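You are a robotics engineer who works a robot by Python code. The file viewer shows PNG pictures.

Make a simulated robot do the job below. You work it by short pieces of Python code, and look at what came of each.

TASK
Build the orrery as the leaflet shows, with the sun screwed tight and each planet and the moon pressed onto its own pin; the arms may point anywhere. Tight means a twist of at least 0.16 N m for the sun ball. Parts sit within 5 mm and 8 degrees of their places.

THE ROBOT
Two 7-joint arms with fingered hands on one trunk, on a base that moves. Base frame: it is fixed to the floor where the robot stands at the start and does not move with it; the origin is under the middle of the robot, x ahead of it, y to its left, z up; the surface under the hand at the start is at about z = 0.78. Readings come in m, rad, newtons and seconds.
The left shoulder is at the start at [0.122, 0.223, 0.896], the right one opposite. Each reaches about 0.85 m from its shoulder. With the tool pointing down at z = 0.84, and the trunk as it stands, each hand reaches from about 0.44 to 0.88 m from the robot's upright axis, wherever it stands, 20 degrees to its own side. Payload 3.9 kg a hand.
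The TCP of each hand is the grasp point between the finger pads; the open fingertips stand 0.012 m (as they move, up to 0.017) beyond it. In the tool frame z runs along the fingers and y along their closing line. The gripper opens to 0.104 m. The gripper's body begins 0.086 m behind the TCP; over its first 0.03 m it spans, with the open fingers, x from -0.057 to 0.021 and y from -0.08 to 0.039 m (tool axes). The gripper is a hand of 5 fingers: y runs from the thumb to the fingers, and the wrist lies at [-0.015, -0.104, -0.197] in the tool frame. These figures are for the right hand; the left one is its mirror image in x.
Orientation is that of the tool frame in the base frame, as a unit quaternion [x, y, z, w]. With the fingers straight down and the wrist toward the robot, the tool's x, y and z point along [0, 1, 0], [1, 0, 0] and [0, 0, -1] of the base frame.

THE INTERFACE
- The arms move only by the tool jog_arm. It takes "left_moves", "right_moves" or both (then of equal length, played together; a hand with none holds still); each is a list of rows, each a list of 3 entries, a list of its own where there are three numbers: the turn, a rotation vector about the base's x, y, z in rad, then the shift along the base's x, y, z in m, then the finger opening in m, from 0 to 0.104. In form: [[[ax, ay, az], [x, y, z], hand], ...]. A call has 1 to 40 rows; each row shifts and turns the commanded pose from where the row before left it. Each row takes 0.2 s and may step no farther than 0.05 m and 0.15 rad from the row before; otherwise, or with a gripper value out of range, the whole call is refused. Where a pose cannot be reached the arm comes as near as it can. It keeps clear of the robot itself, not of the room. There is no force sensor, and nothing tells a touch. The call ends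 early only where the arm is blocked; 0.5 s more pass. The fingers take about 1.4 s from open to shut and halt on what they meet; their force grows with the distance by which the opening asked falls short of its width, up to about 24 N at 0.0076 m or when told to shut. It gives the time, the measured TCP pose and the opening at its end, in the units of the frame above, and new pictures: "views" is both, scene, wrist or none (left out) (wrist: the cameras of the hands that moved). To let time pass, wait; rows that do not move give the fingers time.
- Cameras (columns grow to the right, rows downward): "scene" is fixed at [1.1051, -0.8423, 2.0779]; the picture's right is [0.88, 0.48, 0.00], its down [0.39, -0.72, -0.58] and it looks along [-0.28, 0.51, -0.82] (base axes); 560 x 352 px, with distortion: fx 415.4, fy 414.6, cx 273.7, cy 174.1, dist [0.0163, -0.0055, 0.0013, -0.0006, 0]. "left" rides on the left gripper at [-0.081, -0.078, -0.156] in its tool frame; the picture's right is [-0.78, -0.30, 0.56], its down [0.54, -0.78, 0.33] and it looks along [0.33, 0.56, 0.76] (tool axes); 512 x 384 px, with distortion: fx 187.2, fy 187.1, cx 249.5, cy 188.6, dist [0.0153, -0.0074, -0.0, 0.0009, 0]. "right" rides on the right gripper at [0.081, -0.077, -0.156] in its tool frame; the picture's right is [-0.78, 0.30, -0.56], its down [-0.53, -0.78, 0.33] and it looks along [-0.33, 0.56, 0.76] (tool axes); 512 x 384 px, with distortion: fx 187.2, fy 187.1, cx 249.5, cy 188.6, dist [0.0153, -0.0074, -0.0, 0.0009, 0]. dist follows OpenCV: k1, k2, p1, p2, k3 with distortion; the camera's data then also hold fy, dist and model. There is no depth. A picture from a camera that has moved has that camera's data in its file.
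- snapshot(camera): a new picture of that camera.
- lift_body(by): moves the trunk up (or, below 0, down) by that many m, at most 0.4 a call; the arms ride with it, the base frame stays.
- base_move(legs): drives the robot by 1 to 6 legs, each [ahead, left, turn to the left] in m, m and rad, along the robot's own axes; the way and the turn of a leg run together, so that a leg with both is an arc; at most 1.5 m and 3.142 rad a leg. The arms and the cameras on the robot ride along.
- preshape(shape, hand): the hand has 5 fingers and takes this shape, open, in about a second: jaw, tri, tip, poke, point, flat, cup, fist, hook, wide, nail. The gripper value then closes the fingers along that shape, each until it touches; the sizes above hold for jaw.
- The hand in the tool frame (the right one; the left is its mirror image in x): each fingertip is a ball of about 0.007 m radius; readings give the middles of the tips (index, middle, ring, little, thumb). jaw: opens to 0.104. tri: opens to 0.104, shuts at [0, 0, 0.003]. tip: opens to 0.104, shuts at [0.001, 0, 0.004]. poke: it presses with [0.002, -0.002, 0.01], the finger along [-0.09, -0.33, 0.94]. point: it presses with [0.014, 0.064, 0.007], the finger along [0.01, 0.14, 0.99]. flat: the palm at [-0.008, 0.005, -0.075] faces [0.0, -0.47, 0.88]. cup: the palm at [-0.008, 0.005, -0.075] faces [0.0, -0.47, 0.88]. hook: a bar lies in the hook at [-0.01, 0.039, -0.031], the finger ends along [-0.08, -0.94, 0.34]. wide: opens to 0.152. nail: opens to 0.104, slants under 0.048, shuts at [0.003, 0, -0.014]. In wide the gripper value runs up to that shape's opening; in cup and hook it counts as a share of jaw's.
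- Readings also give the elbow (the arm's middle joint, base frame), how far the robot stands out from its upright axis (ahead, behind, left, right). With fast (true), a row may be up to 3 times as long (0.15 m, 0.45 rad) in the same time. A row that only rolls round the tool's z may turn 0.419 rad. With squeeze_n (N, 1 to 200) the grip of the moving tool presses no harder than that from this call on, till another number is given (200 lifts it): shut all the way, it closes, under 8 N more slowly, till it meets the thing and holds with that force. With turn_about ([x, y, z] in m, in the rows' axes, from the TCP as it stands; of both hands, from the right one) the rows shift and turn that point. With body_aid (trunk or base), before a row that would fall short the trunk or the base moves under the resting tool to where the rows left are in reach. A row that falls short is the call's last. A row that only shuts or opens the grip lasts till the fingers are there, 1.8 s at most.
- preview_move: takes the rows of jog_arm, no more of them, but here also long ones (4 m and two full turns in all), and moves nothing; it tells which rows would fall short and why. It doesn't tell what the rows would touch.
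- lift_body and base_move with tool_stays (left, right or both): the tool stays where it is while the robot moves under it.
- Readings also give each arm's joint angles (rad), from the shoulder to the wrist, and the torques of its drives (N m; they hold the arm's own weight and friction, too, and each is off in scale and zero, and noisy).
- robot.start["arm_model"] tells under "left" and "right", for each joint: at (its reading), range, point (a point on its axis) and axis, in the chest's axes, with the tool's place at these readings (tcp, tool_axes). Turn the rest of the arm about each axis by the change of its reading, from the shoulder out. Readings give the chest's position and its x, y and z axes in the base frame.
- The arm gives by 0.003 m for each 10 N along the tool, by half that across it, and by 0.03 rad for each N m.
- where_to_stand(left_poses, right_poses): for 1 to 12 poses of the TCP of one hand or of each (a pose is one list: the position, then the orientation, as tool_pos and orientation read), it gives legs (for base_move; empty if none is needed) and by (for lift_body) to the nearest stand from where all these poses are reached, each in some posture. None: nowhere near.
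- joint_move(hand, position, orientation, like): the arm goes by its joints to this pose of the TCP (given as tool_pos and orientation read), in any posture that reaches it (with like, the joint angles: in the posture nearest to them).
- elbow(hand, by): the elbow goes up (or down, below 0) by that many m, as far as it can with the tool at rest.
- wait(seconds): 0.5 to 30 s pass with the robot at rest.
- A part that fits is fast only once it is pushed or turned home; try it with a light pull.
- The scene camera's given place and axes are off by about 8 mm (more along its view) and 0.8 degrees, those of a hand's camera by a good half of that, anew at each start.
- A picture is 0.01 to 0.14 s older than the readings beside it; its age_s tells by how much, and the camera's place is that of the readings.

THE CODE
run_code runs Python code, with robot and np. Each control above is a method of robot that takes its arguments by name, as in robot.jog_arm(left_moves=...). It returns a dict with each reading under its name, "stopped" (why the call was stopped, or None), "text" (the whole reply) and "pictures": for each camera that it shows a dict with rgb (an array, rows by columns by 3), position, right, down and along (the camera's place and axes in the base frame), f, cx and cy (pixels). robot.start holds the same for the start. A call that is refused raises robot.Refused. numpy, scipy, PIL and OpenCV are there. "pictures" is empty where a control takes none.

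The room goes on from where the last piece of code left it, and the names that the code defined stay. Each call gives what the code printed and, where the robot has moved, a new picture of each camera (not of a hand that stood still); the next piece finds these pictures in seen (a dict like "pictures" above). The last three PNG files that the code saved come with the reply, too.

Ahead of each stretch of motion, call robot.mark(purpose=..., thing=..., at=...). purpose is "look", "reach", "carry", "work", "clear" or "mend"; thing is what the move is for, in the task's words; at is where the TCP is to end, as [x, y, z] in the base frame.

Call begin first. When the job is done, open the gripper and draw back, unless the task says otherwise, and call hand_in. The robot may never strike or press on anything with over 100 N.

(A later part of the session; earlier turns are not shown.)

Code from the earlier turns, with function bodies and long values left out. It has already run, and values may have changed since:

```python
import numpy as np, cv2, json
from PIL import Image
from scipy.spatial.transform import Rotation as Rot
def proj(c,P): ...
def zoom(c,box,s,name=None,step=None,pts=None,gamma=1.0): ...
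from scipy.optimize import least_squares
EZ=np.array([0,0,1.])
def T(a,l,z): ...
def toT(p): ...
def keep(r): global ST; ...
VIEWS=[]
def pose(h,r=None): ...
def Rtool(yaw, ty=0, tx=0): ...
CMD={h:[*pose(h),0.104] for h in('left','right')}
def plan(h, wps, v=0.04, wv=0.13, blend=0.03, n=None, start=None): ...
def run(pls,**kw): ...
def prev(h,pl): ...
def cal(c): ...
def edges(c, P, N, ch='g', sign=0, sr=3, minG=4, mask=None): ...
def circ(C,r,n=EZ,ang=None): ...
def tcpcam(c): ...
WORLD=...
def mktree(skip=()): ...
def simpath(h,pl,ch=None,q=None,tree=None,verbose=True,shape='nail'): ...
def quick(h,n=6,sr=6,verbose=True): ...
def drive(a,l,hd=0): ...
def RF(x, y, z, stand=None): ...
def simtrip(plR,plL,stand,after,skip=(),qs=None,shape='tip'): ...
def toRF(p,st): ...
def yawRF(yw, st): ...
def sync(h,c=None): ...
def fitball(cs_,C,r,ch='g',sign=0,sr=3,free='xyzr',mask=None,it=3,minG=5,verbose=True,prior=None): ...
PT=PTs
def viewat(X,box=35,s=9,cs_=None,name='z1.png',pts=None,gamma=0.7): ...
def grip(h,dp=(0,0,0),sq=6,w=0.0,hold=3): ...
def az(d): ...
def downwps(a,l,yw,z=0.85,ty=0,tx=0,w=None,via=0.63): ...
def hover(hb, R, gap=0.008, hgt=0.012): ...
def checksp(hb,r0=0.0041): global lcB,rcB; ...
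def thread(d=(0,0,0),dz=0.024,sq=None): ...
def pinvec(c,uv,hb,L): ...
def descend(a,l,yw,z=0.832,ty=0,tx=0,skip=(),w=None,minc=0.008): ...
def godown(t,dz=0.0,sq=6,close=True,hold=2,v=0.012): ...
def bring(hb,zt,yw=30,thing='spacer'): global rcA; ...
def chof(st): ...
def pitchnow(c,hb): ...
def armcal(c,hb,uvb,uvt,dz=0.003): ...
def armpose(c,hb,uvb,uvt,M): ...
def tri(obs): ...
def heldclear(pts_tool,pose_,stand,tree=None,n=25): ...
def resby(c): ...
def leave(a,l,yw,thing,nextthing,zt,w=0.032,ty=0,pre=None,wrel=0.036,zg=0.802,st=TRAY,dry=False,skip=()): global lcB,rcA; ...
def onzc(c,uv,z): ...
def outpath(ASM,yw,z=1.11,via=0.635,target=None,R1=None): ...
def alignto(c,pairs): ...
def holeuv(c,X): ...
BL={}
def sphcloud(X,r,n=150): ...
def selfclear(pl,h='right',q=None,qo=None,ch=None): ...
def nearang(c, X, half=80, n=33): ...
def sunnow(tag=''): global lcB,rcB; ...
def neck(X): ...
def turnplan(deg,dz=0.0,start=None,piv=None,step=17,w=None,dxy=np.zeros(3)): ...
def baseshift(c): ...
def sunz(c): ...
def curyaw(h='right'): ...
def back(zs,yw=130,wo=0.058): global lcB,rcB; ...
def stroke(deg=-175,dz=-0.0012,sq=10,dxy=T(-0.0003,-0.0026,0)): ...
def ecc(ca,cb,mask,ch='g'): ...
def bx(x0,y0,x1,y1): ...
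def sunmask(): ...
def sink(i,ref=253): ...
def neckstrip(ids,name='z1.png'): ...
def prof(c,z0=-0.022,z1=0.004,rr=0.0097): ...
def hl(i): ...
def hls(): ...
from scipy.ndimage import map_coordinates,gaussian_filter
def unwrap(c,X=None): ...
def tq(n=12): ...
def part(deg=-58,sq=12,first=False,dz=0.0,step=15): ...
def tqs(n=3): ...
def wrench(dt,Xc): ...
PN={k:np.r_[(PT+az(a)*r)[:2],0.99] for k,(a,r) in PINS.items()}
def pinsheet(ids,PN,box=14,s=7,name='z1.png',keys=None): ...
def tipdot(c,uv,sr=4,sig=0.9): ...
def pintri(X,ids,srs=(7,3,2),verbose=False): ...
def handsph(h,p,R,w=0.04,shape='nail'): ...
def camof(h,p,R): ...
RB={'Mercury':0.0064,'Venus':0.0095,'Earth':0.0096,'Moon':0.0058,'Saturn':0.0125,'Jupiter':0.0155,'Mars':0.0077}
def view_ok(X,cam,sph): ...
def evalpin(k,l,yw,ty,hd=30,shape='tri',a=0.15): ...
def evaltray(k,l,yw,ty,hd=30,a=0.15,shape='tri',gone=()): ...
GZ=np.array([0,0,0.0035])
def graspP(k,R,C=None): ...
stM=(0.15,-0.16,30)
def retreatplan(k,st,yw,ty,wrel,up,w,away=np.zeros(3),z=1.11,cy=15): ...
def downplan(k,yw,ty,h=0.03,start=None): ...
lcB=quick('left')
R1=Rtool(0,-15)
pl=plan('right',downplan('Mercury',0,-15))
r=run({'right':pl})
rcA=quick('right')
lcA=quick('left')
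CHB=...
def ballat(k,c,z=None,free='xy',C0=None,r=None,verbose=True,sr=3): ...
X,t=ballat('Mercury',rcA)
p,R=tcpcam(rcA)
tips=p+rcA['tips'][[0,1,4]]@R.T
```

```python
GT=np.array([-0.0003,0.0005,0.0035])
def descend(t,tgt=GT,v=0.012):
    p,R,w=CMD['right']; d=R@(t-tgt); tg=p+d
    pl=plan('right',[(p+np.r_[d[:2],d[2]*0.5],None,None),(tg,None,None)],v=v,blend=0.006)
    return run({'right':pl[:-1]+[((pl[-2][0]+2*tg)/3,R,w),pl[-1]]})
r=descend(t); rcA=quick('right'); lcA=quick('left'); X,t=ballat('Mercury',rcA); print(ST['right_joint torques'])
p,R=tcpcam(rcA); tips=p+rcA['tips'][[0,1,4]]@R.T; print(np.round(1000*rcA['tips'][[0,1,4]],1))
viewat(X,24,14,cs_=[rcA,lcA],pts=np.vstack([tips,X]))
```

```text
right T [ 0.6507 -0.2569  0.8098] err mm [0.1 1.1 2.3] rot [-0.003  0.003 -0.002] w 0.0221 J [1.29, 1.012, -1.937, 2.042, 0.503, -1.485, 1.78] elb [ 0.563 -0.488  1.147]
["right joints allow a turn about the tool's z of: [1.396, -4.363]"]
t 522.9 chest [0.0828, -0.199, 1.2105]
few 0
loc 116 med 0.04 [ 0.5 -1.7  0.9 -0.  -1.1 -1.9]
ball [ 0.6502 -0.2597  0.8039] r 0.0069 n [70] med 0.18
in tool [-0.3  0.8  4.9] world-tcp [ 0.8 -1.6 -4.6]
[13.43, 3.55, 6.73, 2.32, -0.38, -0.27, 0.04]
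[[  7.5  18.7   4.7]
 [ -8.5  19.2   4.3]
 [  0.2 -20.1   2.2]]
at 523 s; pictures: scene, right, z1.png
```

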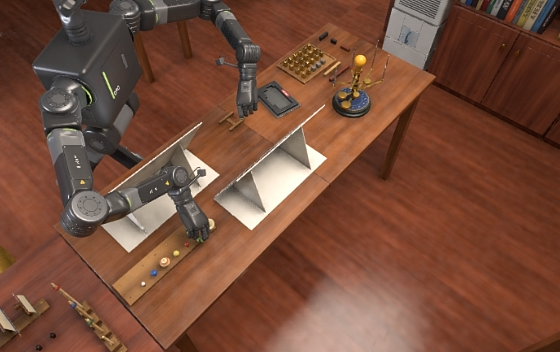

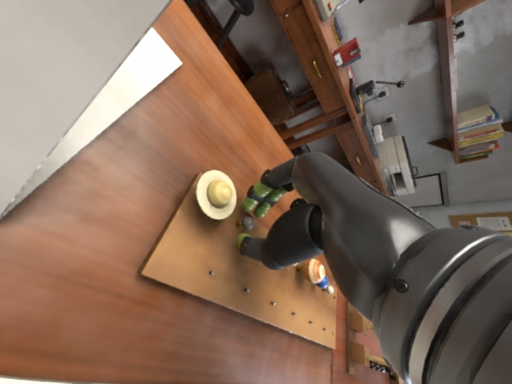

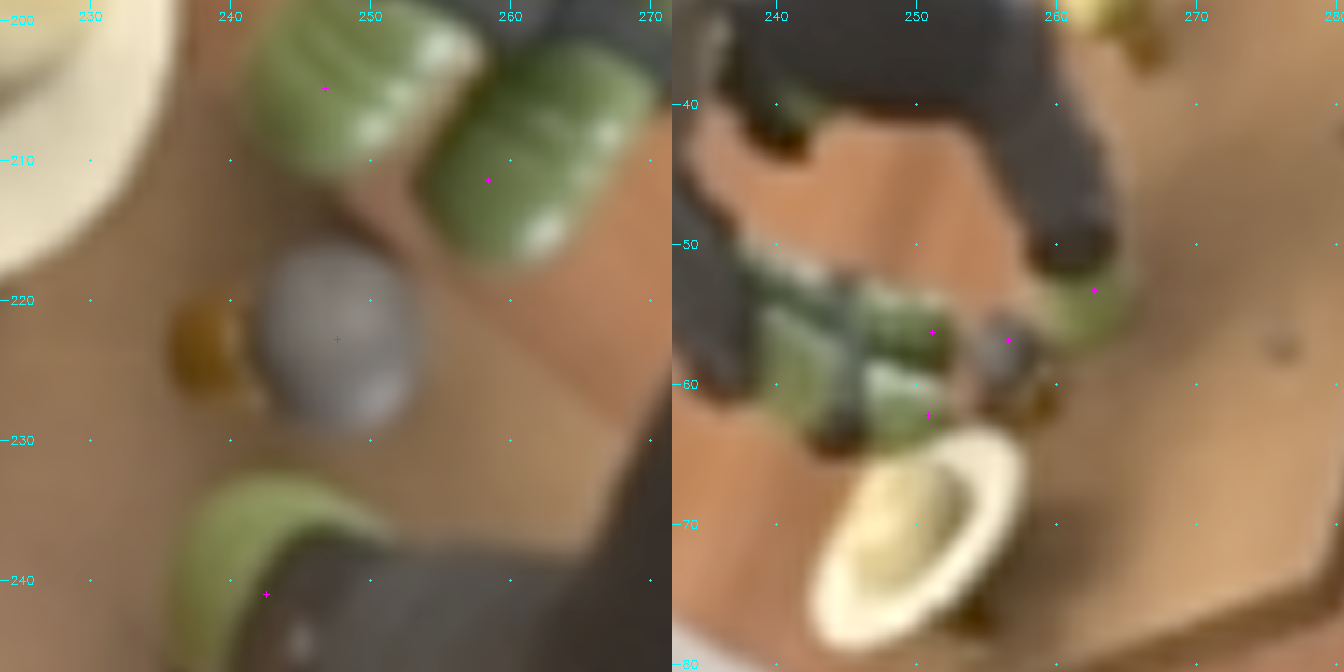

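```python
def ellpts(pos,C,a,c,n=None):
    n=EZ if n is None else n; S=np.eye(3)+(a/c-1)*np.outer(n,n); Si=np.linalg.inv(S)
    v=S@(C-pos); d=np.linalg.norm(v); v=v/d
    P,N=circ(-v*a*a/d,a*np.sqrt(1-a*a/d/d),v)[:2]; return C+P@Si.T,N@S.T
def fitell(cs_,C,a,c,ch,free='xyac',sr=2.5,sign=0,mask=None,n=None,minG=4,verbose=True,off=False):
    x=np.r_[C,a,c].astype(float); idx=[i for i,k in enumerate('xyzac') if k in free]; O=np.zeros((len(cs_),2))
    for t in range(3):
        D=[]
        for j,cm in enumerate(cs_):
            cc=cal(cm); P,N=ellpts(cc['position'],x[:3],x[3],x[4],n); D.append((cc,)+edges(cm,P,N,ch,sign,sr if t==0 else 1.3,minG,mask[j] if isinstance(mask,list) else mask))
        def f(y):
            z=x.copy(); z[idx]=y
            return np.concatenate([(((proj(cc,ellpts(cc['position'],z[:3],z[3],z[4],n)[0])-E)*nn).sum(1))[ok] for cc,E,nn,ok in D])
        o=least_squares(f,x[idx],loss='cauchy',f_scale=0.5 if t==0 else 0.2,x_scale=0.001); x[idx]=o.x
    if verbose: print('ell',np.round(toT(x[:3]) if cs_[0]['cam']!='tool' else x[:3],4),'a %.1f c %.1f'%(1000*x[3],1000*x[4]),'n',[int(d[3].sum()) for d in D],'med %.2f'%np.median(np.abs(o.fun)))
    return x[:3],x[3],x[4]
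for c in (VIEWS[rcA['id']-2],rcA,VIEWS[193],lcA):
    E=fitell([c],BL['mercury'][0],0.007,0.0055,CHB['Mercury'])
for k,ids in(('Mars',[218,193,lcA['id']-2]),('Venus',[217,193,lcA['id']-2]),('Earth',[105,193]),('Moon',[138,137]),('Jupiter',[78,193])):
    for i in ids:
        print(k,i,end=' '); fitell([VIEWS[i]],BL[k.lower()][0],RB[k]*1.05,RB[k]*0.9,CHB[k] if k!='Jupiter' else 'g')
E=fitell([rcA],BL['mercury'][0],0.007,0.0055,CHB['Mercury'])
viewat(X,16,20,cs_=[rcA],pts=ellpts(cal(rcA)['position'],*E)[0][::3])
```

```text
ell [ 0.6495 -0.258   0.8039] a 6.6 c 6.6 n [72] med 0.11
ell [ 0.6503 -0.2597  0.8039] a 7.1 c 6.5 n [72] med 0.12
ell [ 0.6506 -0.2609  0.8039] a 6.6 c 6.4 n [72] med 0.10
ell [ 0.6496 -0.2567  0.8039] a 5.6 c 5.7 n [72] med 0.11
Mars 218 ell [ 0.6503 -0.3055  0.8043] a 7.7 c 7.8 n [72] med 0.06
Mars 193 code261:4: RuntimeWarning: invalid value encountered in sqrt
  P,N=circ(-v*a*a/d,a*np.sqrt(1-a*a/d/d),v)[:2]; return C+P@Si.T,N@S.T
ell [ 0.6521 -0.3042  0.8043] a 7.5 c 8.4 n [72] med 0.12
Mars 290 ell [ 0.6472 -0.3008  0.8043] a 3.9 c 5.0 n [65] med 0.09
Venus 217 ell [ 0.6499 -0.3522  0.8065] a 9.1 c 9.4 n [52] med 0.10
Venus 193 ell [ 0.6545 -0.3478  0.8065] a 9.0 c 7.0 n [59] med 0.20
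Venus 290 ell [ 0.6535 -0.3513  0.8065] a 8.9 c 7.2 n [72] med 0.15
Earth 105 ell [ 0.6501 -0.4381  0.807 ] a 9.6 c 9.7 n [72] med 0.12
Earth 193 ell [ 0.6512 -0.4395  0.807 ] a 9.6 c 9.6 n [72] med 0.11
Moon 138 ell [ 0.6499 -0.4823  0.803 ] a 5.7 c 5.9 n [72] med 0.13
Moon 137 ell [ 0.6497 -0.4826  0.803 ] a 5.7 c 4.9 n [72] med 0.10
Jupiter 78 ell [ 0.6505 -0.3923  0.8128] a 16.0 c 14.8 n [70] med 0.29
Jupiter 193 ell [ 0.6517 -0.3943  0.8128] a 15.8 c 16.3 n [71] med 0.17
ell [ 0.6503 -0.2597  0.8039] a 7.1 c 6.5 n [72] med 0.12
at 523 s; pictures: z1.png
```

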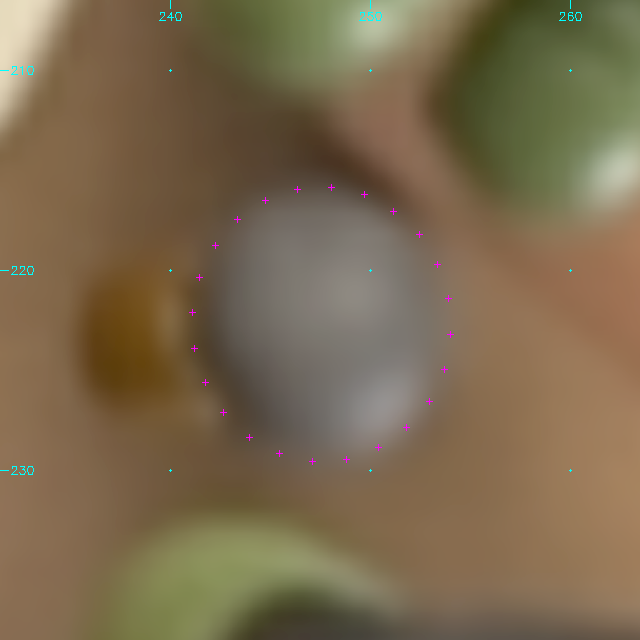

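```python
RB['Mercury']=0.0065
r=grip('right',dp=(0,0,-0.001),sq=5,hold=2); rcA=quick('right'); lcA=quick('left')
X,t=ballat('Mercury',rcA); print(np.round(1000*rcA['tips'][[0,1,4]],1))
p,R=tcpcam(rcA); tips=p+rcA['tips'][[0,1,4]]@R.T
viewat(X,24,14,cs_=[rcA,lcA],pts=np.vstack([tips,X]))
```

```text
right T [ 0.6504 -0.2576  0.808 ] err mm [-0.2  0.5  1.5] rot [-0.003  0.003 -0.002] w 0.0042 J [1.288, 1.014, -1.937, 2.04, 0.499, -1.482, 1.78] elb [ 0.563 -0.485  1.145]
["right joints allow a turn about the tool's z of: [1.396, -4.363]"]
t 524.6 chest [0.0829, -0.1991, 1.2105]
tips [ 0.01    0.0078  0.0052  0.0002 -0.0126  0.0029]
few 0
loc 116 med 0.04 [ 0.5 -1.8  0.9 -0.  -1.1 -1.9]
ball [ 0.6522 -0.262   0.8039] r 0.0068 n [42] med 0.20
in tool [-1.6  2.   4.5] world-tcp [ 2.  -2.7 -3.9]
[[ 10.    7.8   5.2]
 [ -8.9   8.9   4. ]
 [  0.2 -12.6   2.9]]
at 525 s; pictures: scene, right, z1.png
```

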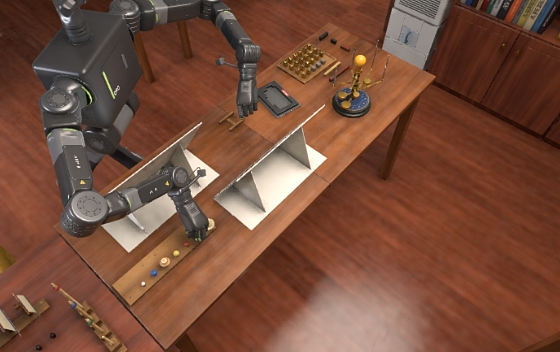

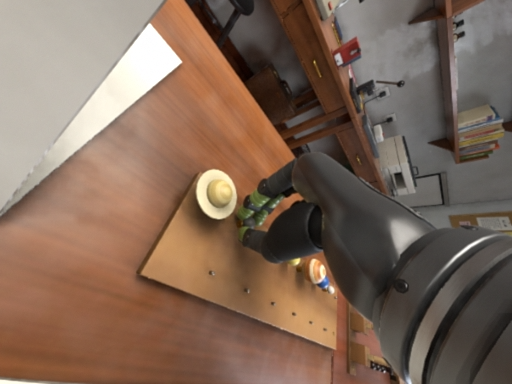

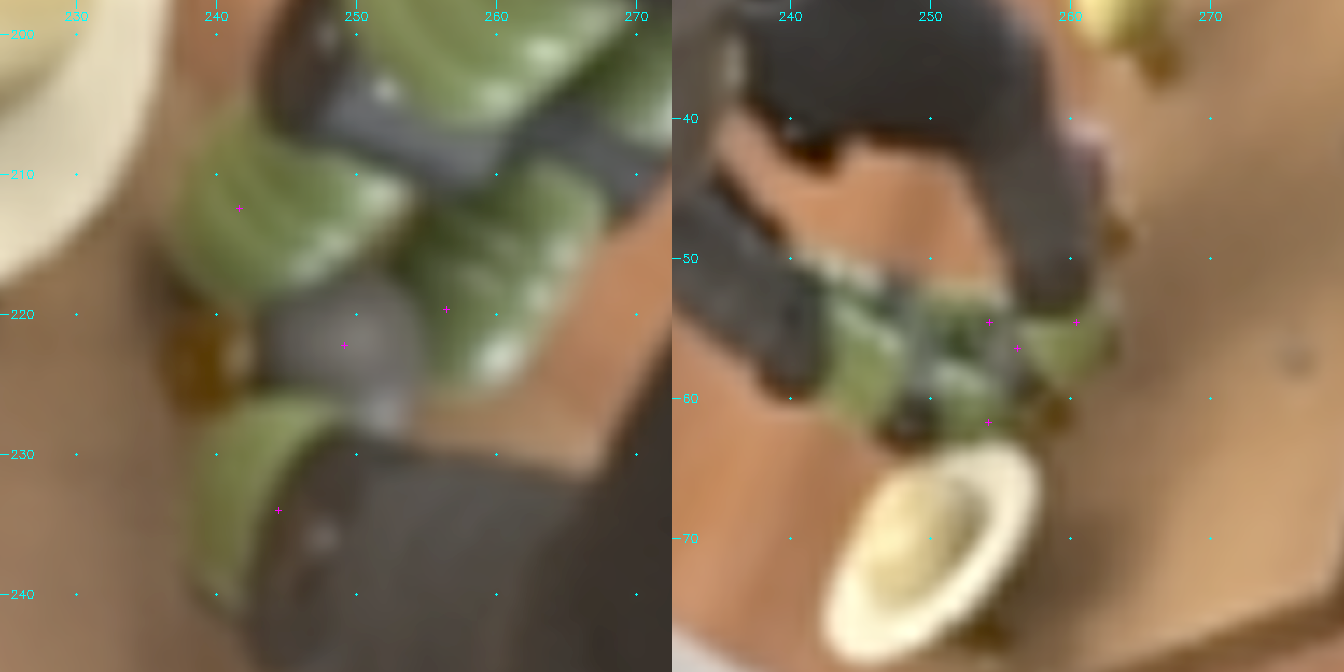

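```python
rcG=rcA
def lift(k,dz=0.022):
    p,R,w=CMD['right']; zs=[0.003,0.008,0.014,0.019,0.022]
    return run({'right':[(p+[0,0,z*dz/0.022],R,w) for z in zs]})
RM=Rtool(60,-15); robot.mark(purpose='carry',thing='Mercury',at=[float(x) for x in PN['Mercury']+[0,0,0.0065]-RM@GZ])
r=lift('Mercury'); rcA=quick('right'); lcA=quick('left'); print(np.round(1000*rcA['tips'][[0,1,4]],1))
Image.fromarray(np.hstack([zoom(c,(228,204,268,244),12,None,10,gamma=0.7) for c in (VIEWS[rcG['id']-2],rcG,rcA)])).save('z1.png')
viewat(pose('right')[0],24,14,cs_=[lcA],name='z2.png')
```

```text
right T [ 0.6512 -0.2578  0.83  ] err mm [0.6 0.2 1.5] rot [-0.003  0.003 -0.002] w 0.0036 J [1.323, 1.044, -1.911, 2.087, 0.536, -1.517, 1.745] elb [ 0.565 -0.497  1.152]
["right joints allow a turn about the tool's z of: [1.396, -4.363]"]
t 526.2 chest [0.0827, -0.1992, 1.2105]
few 0
loc 116 med 0.04 [ 0.5 -1.7  0.9  0.1 -1.2 -1.9]
[[  9.2   7.7   5.3]
 [ -7.5   9.2   4.2]
 [  0.2 -12.6   2.9]]
at 526 s; pictures: scene, right, z1.png, z2.png
```

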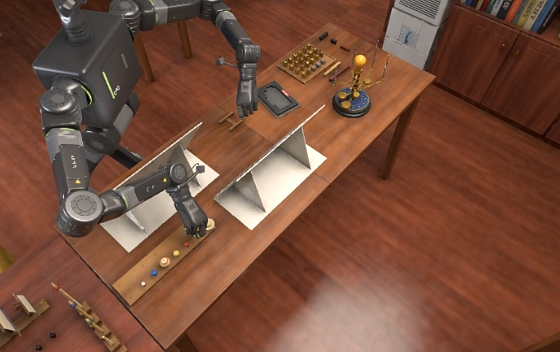

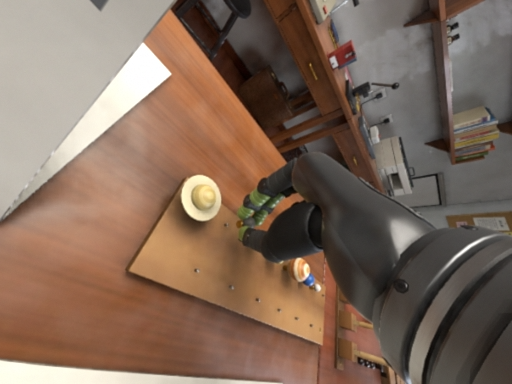

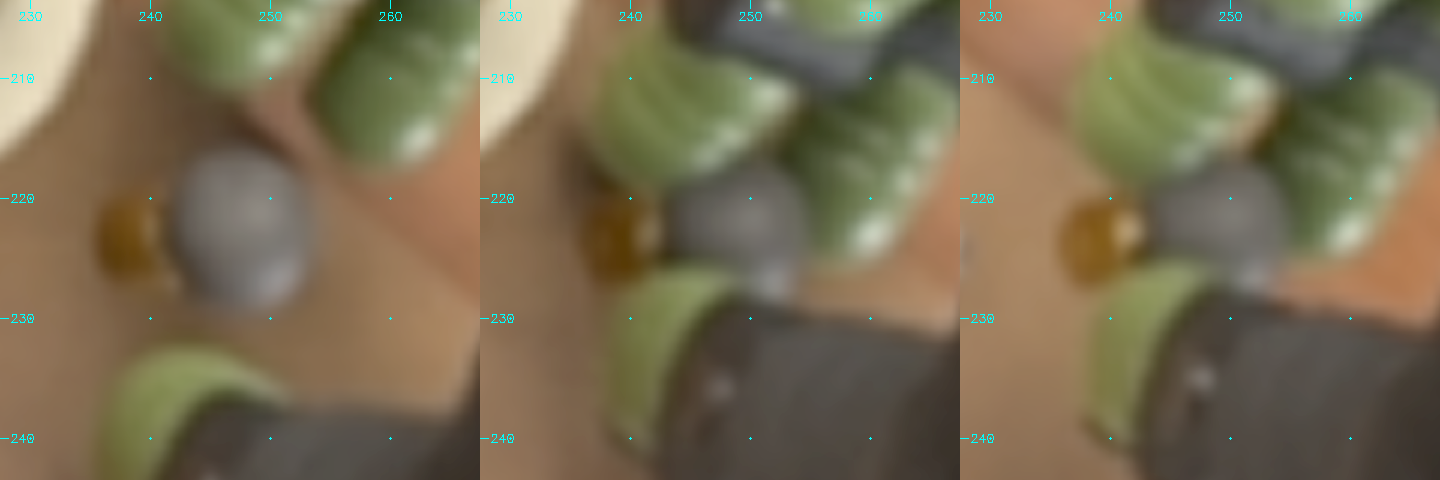

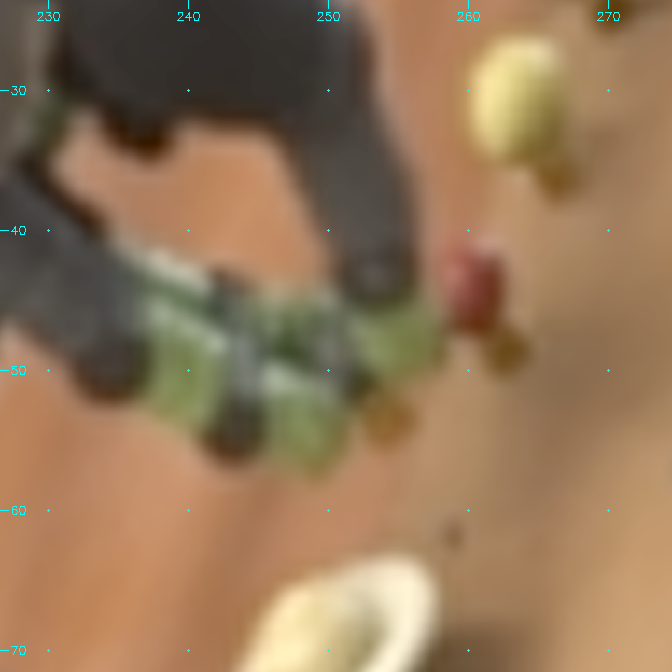

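```python
for k in PN: PN[k][2]=0.9838
SL=0.007
def hoverP(k,R,gap,cb=None):
    cb=GZ if cb is None else cb
    return PN[k]+[0,0,gap+SL+RB[k]]-R@cb
def carryplan(k,st,yw,ty,out=0.015,z=1.11):
    p,R,w=CMD['right']; R1=Rtool(yw,ty); d=PN[k]-PT; d[2]=0; d/=np.linalg.norm(d); h=hoverP(k,R1,0.01)+d*out
    tg=RF(*toRF(np.r_[h[:2],z],st))
    wps=[(p+T(0.003,0,0.03),None,None),(p+T(0.025,0,0.13),None,None),(np.r_[(p+T(0.025,0,0))[:2],z-0.02],Rot.from_rotvec([0,0,np.radians(12)]).as_matrix()@R,None),(tg,Rtool(yawRF(yw,st),ty),None)]
    return plan('right',wps)
def pindown(k,yw,ty,out=0.015,gap=0.01,cb=None):
    R1=Rtool(yw,ty); d=PN[k]-PT; d[2]=0; d/=np.linalg.norm(d); h=hoverP(k,R1,gap,cb)
    return [(h+d*out*0.7+[0,0,0.035],R1,None),(h,None,None)]
stP=(0.15,0.45,30); WORLD.pop('mercury',None); OT=mktree()
plR=carryplan('Mercury',stP,60,-15); prev('right',plR); selfclear(plR)
ch,q,out=simtrip(plR,None,stP,{'right':pindown('Mercury',60,-15)},shape='tri')
```

```text
every row is in reach
self (0.194, 'tips', 'body', array([0.64, 0.05, 1.11]))
sim right 16 err 0.0000 lim 0.30(j4) upper:74 fore:27 wrist:17 tips:27 curl:73 roll:49 cam:77 [ 1.79  0.51 -1.54  1.74  1.17 -1.32  0.67] [ 0.593 -0.325  1.271]
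drive right tips:84 tcp [0.641 0.654 1.11 ]
drive left curl:68 body:74 tcp [0.458 0.785 0.913]
sim right 5 err 0.0000 lim 0.70(j6) tips:4 curl:23 thenar:50 body:61 [ 1.63  0.57 -1.64  1.81  0.97 -1.2   0.76] [0.6   0.268 1.221]
at 526 s; pictures: scene
```

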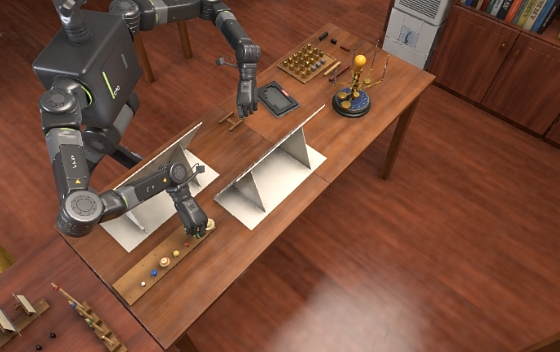

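```python
r=run({'right':plR}); assert not r['stopped']
r=drive(*stP); assert not r['stopped']
rcB=quick('right'); lcB=quick('left'); sync('right',rcB); print(np.round(1000*rcB['tips'][[0,1,4]],1))
pl=plan('right',pindown('Mercury',60,-15),v=0.03); simpath('right',pl,tree=mktree(('pinMercury',)),shape='tri')
viewat(PN['Mercury'],40,8,pts=np.array(list(PN.values())))
Image.fromarray(np.hstack([zoom(c,(228,204,268,244),12,None,10,gamma=0.7) for c in (rcA,rcB)])).save('z2.png')
```

```text
right T [0.6375 0.0458 1.1118] err mm [-0.1 -0.3  1.8] rot [-0.004  0.    -0.002] w 0.0033 J [1.777, 0.515, -1.52, 1.751, 1.154, -1.346, 0.672] elb [ 0.596 -0.325  1.269]
["right joints allow a turn about the tool's z of: [2.618, -2.094]"]
t 530.7 chest [0.0832, -0.1977, 1.2126]
leg [ 0.309  0.528 -0.007] now [0.1577 0.4471 0.    ] hd 29.5 None
left [0.4694 0.7841 0.9109] err [1.3 1.5 0.9] [-0.006  0.001  0.004] 0.03
right [0.6489 0.6488 1.1108] err [-1.7  1.9  0.8] [-0.003 -0.001  0.001] 0.0046
t 534.6 chest [0.2341, 0.393, 1.2143]
loc 24 med 0.07 [ 0.2  1.2 -1.  -0.8  0.2 -3.8]
loc 38 med 0.11 [-0.4 -0.5  0.3 -0.7  4.4  0.8]
[[  9.    5.8   3.3]
 [ -8.7   8.8   4.3]
 [ -1.5 -10.6   2.7]]
sim right 5 err 0.0000 lim 0.68(j6) tips:7 curl:23 thenar:49 body:61 [ 1.61  0.56 -1.62  1.82  0.94 -1.22  0.77] [0.606 0.269 1.219]
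at 535 s; pictures: scene, right, left, z1.png, z2.png
```

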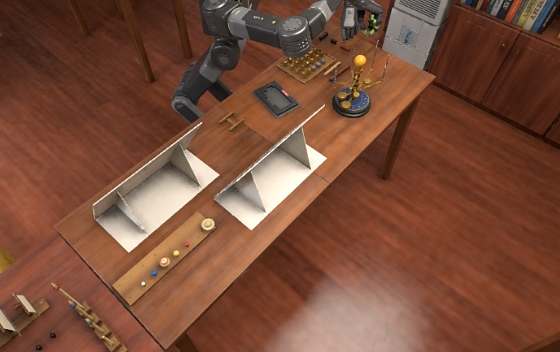

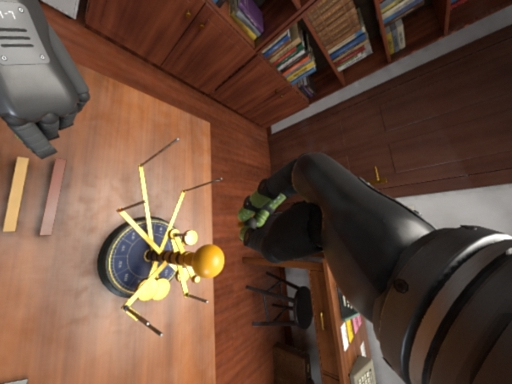

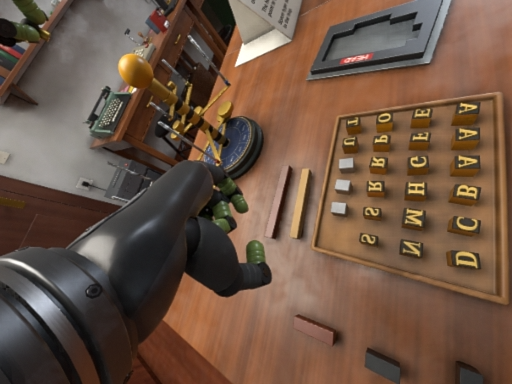

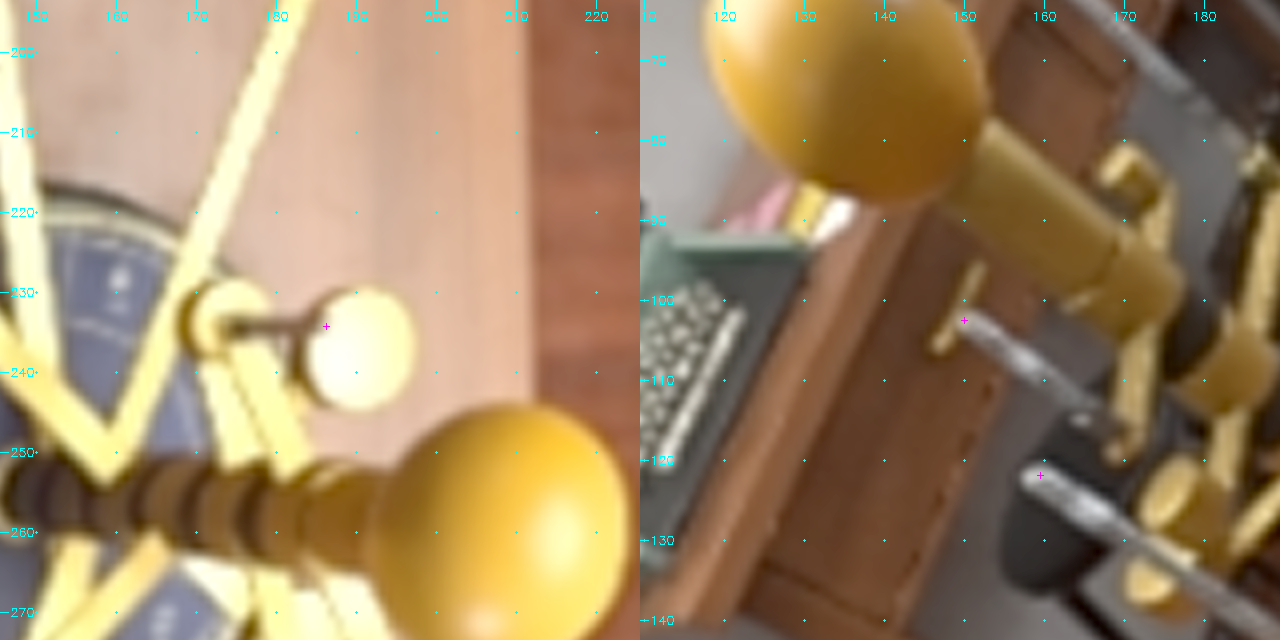

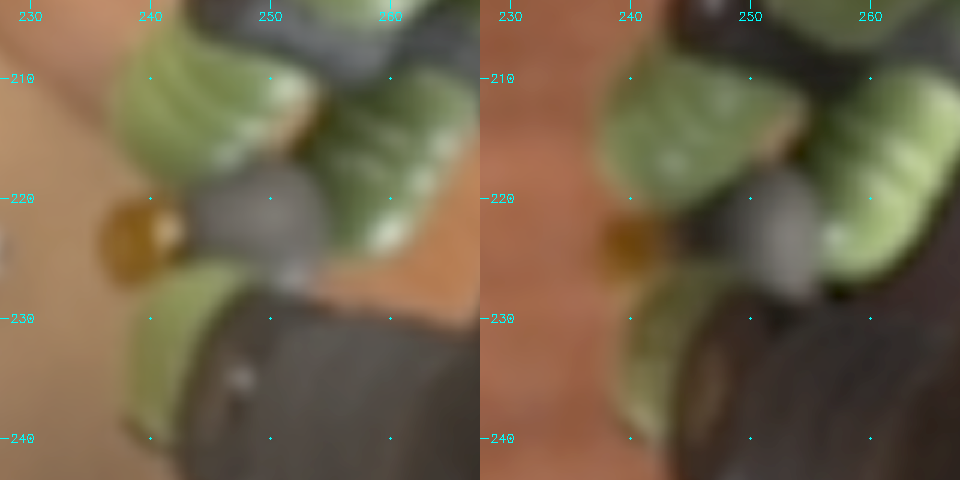

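```python
p,R=tcpcam(rcB); tips=p+rcB['tips'][[0,1,4]]@R.T; C0=p+R@GZ
viewat(C0,26,14,cs_=[lcB,rcB],pts=np.vstack([tips,C0,C0-[0,0,0.0135]]),gamma=0.6)
```

```text
at 535 s; pictures: z1.png
```

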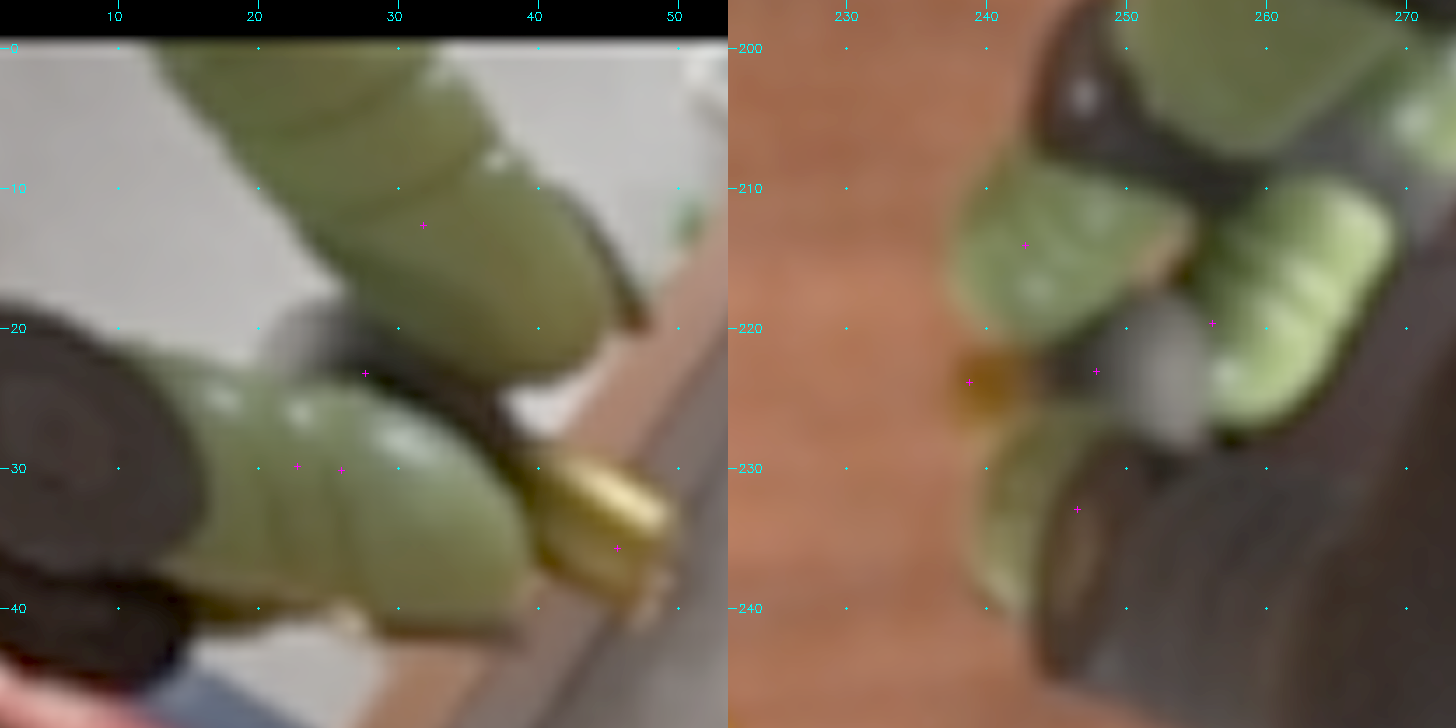

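```python
r=run({'right':pl}); assert not r['stopped']
rcB=quick('right'); lcB=quick('left'); print(np.round(1000*rcB['tips'][[0,1,4]],1))
p,R=tcpcam(rcB); C0=p+R@GZ
viewat(PN['Mercury']+[0,0,0.006],22,16,cs_=[lcB,rcB],pts=np.vstack([C0,C0-[0,0,0.0135],PN['Mercury'],PN['Mercury']-[0,0,0.02]]),gamma=0.7)
```

```text
right T [0.6487 0.6421 1.0123] err mm [1.2 1.4 1.6] rot [-0.001  0.001 -0.004] w 0.0046 J [1.635, 0.555, -1.613, 1.824, 0.969, -1.237, 0.77] elb [0.606 0.268 1.218]
["right joints allow a turn about the tool's z of: [2.618, -3.142]"]
t 536.1 chest [0.235, 0.3927, 1.2038]
loc 35 med 0.09 [-0.2  0.3 -0.2  1.3 -1.2 -5.5]
loc 39 med 0.12 [-1.3 -0.3  0.3 -1.1  2.8  1.1]
[[  9.    5.8   3.3]
 [ -8.7   8.8   4.3]
 [ -1.5 -10.6   2.7]]
at 536 s; pictures: scene, right, z1.png
```

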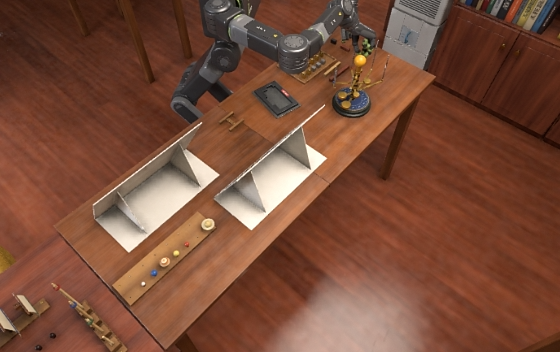

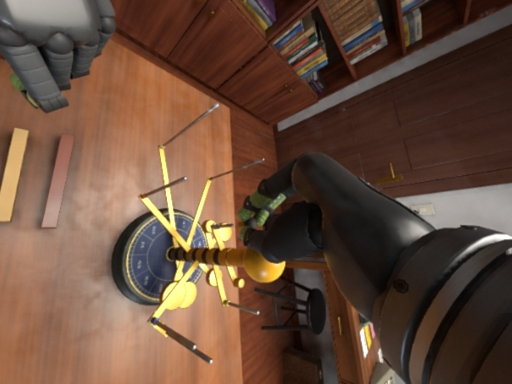

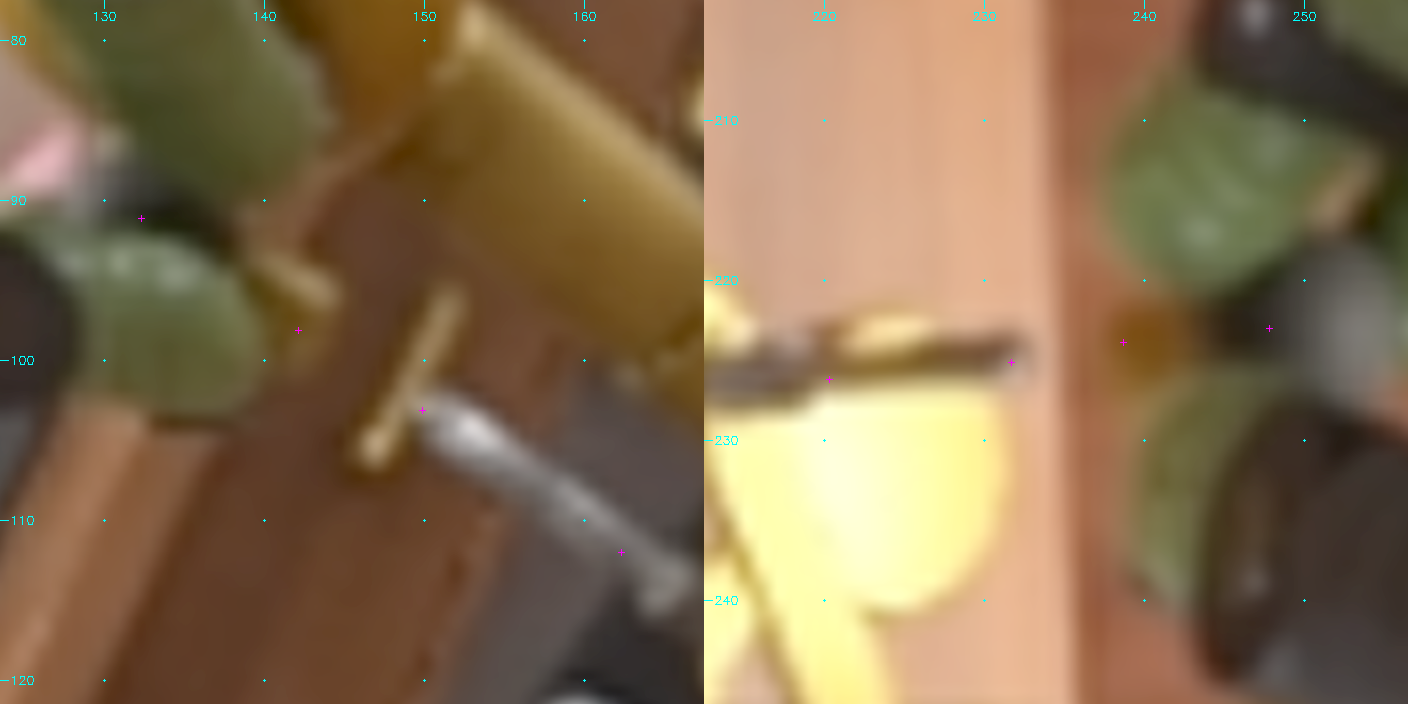

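```python
lcBG=VIEWS[lcB['id']-2]; print(lcBG['cam'])
def show1(c,img,X,box,s,lo,hi,pts=None):
    uv=np.round(proj(cal(c),X)); im=np.clip((img-lo)/(hi-lo)*255,0,255).astype(np.uint8); im=np.dstack([im]*3) if im.ndim==2 else im
    return zoom(im,(uv[0]-box,uv[1]-box,uv[0]+box,uv[1]+box),s,None,10,pts=None if pts is None else proj(cal(c),pts))
X=PN['Mercury']+[0,0,0.007]; HY=np.array([-0.55,1,-0.45])
f,_=ecc(lcB,lcBG,bx(150,105,200,150)); print(f)
bg=cv2.warpAffine(lcBG['rgbf'],np.array([[1,0,f[0]],[0,1,f[1]]]),(512,384),flags=cv2.INTER_CUBIC|cv2.WARP_INVERSE_MAP); bg=bg*f[2]+f[3]
D=lcB['rgbf']-bg
Image.fromarray(np.vstack([np.hstack([show1(lcB,lcB['rgbf']@HY,X,16,15,-12,18),show1(lcB,D,X,16,15,-35,35),show1(lcB,lcB['rgbf'],X,16,15,10,130)]),np.hstack([show1(rcB,rcB['rgbf']@HY,X,16,15,-25,18),show1(rcB,rcB['rgbf'][...,2],X,16,15,0,90),show1(rcB,rcB['rgbf'].mean(2),X,16,15,30,130)])])).save('z1.png')
```

```text
left
[ 0.0804 -0.2644  1.0002  0.0102]
at 536 s; pictures: z1.png
```

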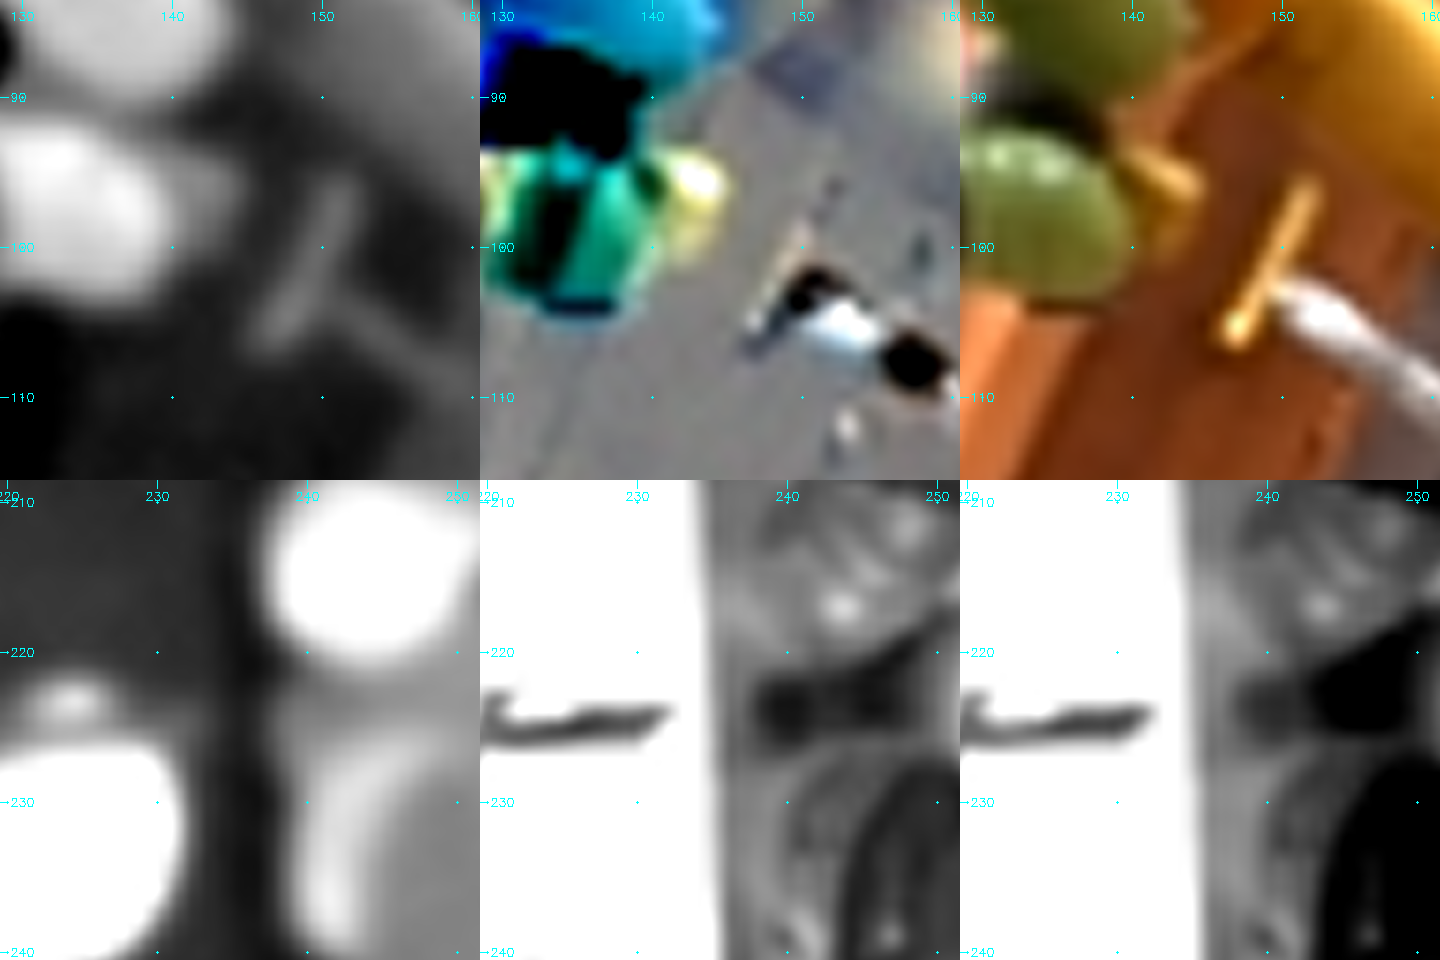

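```python
def rect(c,X,img=None,S=10,Z=(-14,26),k=20):
    cc=cal(c); d=cc['position']-X; d[2]=0; d/=np.linalg.norm(d); e=np.cross(EZ,d)
    s=np.arange(-S*k,S*k+1)/k; z=np.arange(Z[1]*k,Z[0]*k-1,-1)/k; SS,ZZ=np.meshgrid(s,z)
    uv=proj(cc,(X+0.001*(SS[...,None]*e+ZZ[...,None]*EZ)).reshape(-1,3)).reshape(*SS.shape,2)
    img=c['rgbf'] if img is None else img
    out=np.stack([map_coordinates(img[...,j],[uv[...,1],uv[...,0]],order=3,mode='nearest') for j in range(3)],-1) if img.ndim==3 else map_coordinates(img,[uv[...,1],uv[...,0]],order=3,mode='nearest')
    return out,s,z,e,d
def rshow(c,X,img=None,lo=0,hi=255,g=0.8,S=10,Z=(-14,26),k=20,sock=None,rs=0.00375):
    o,s,z,e,d=rect(c,X,img,S,Z,k); im=(255*np.clip((o-lo)/(hi-lo),0,1)**g).astype(np.uint8); im=np.ascontiguousarray(np.dstack([im]*3) if im.ndim==2 else im)
    for a in range(-int(S/2)*2,S+1,2):
        for b in range(int(Z[0]/2)*2,Z[1]+1,2): cv2.circle(im,((a+S)*k,(Z[1]-b)*k),2 if a==0 or b==0 else 1,(0,255,255) if a==0 or b==0 else (0,160,255),-1)
    for b in range(int(Z[0]/4)*4,Z[1],4): cv2.putText(im,str(b),(4,(Z[1]-b)*k+4),0,0.4,(0,255,255),1)
    if sock is not None:
        cc=cal(c); P=sock
        for Q in P:
            v=Q-cc['position']; t=((X-cc['position'])@d)/(v@d); W=(cc['position']+t*v-X)*1000; cv2.circle(im,(int(round((W@e+S)*k)),int(round((Z[1]-W[2])*k))),1,(255,0,255),-1)
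    return im
X=PN['Mercury']
Image.fromarray(np.hstack([rshow(lcB,X,None,10,170),rshow(lcB,X,D,-35,35,1),rshow(rcB,X,None,10,230),rshow(rcB,X,rcB['rgbf'][...,2],0,90,1)])).save('z1.png')
for c in (lcB,rcB):
    o,s,z,e,d=rect(c,X); v=toT(cal(c)['position']-X); print('az %.1f el %.1f d %.3f'%(np.degrees(np.arctan2(v[1],v[0])),np.degrees(np.arctan2(v[2],np.hypot(*v[:2]))),np.linalg.norm(v)),'e',np.round(toT(e),2))
```

```text
az 152.5 el 14.7 d 0.337 e [-0.46 -0.89  0.  ]
az -177.3 el 47.5 d 0.215 e [ 0.05 -1.    0.  ]
at 536 s; pictures: z1.png
```

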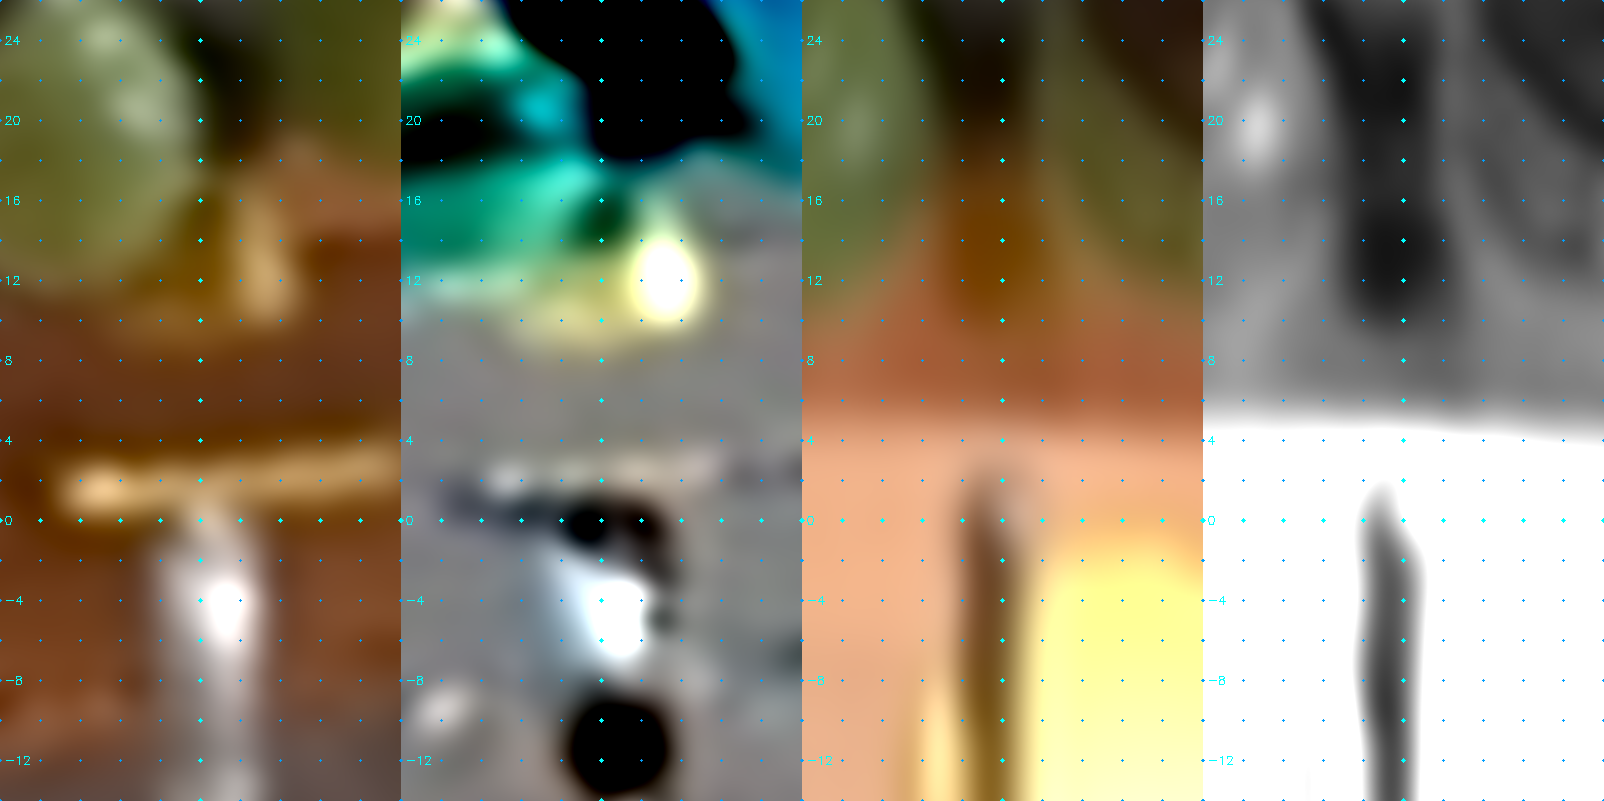

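```python
def nudge(da,dl,dz,n=None):
    p,R,w=CMD['right']; d=T(da,dl,dz)*0.001; n=n or max(2,int(np.ceil(abs(dz)/3))+1)
    s=np.arange(1,n+1)/n; sl=np.minimum(1,s*1.6)
    r=run({'right':[(p+np.r_[d[:2]*b,d[2]*a],R,w) for a,b in zip(s,sl)]}); print('tq',ST['right_joint torques']); return r
def both(k,Z=(-14,26),name='z1.png',loL=10,hiL=170):
    global rcB,lcB,D
    rcB=quick('right',verbose=False); lcB=quick('left',verbose=False); X=PN[k]; p,R=tcpcam(rcB)
    print('tips',np.round(1000*rcB['tips'][[0,1,4]],1).tolist(),'ball-pin',np.round(1000*toT(p+R@GZ-X),1),'cmd',np.round(1000*toT(CMD['right'][0]+CMD['right'][1]@GZ-X),1))
    u=np.round(proj(cal(lcB),X)).astype(int); f,_=ecc(lcB,lcBG,bx(u[0]+22,u[1]-10,u[0]+70,u[1]+45))
    bg=cv2.warpAffine(lcBG['rgbf'],np.array([[1,0,f[0]],[0,1,f[1]]]),(512,384),flags=cv2.INTER_CUBIC|cv2.WARP_INVERSE_MAP)*f[2]+f[3]; D=lcB['rgbf']-bg
    Image.fromarray(np.hstack([rshow(lcB,X,None,loL,hiL,Z=Z),rshow(lcB,X,D,-35,35,1,Z=Z),rshow(rcB,X,None,10,255,Z=Z),rshow(rcB,X,rcB['rgbf'][...,2],0,200,0.8,Z=Z)])).save(name)
    for c in (lcB,rcB):
        o,s,z,e,d=rect(c,X,S=1,Z=(0,1)); v=toT(cal(c)['position']-X); print('az %.1f el %.1f d %.3f'%(np.degrees(np.arctan2(v[1],v[0]))%360,np.degrees(np.arctan2(v[2],np.hypot(*v[:2]))),np.linalg.norm(v)),'e',np.round(toT(e),2))
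p,R=tcpcam(rcB); print(np.round(1000*toT(p+R@GZ-PN['Mercury']),1),ST['right_joint torques'])
nudge(-1.3,0.5,-7.5); both('Mercury')
```

```text
[ 0.1  0.7 24.6] [19.91, 0.08, 9.49, -0.24, -0.43, 0.29, 0.06]
right T [0.6484 0.6416 1.0042] err mm [2.2 0.4 1. ] rot [-0.001  0.001 -0.004] w 0.0048 J [1.62, 0.553, -1.618, 1.826, 0.948, -1.232, 0.78] elb [0.609 0.267 1.21 ]
["right joints allow a turn about the tool's z of: [2.618, -3.142]"]
t 537.3 chest [0.235, 0.3925, 1.2038]
tq [20.4, -0.55, 9.74, -0.16, -0.38, 0.27, 0.05]
tips [[9.0, 5.8, 3.3], [-8.7, 8.8, 4.3], [0.0, -10.9, 3.3]] ball-pin [-1.9  0.6 17. ] cmd [-1.3  0.5 16. ]
az 152.5 el 14.7 d 0.337 e [-0.46 -0.89  0.  ]
az 182.9 el 45.6 d 0.211 e [ 0.05 -1.    0.  ]
at 537 s; pictures: scene, right, z1.png
```

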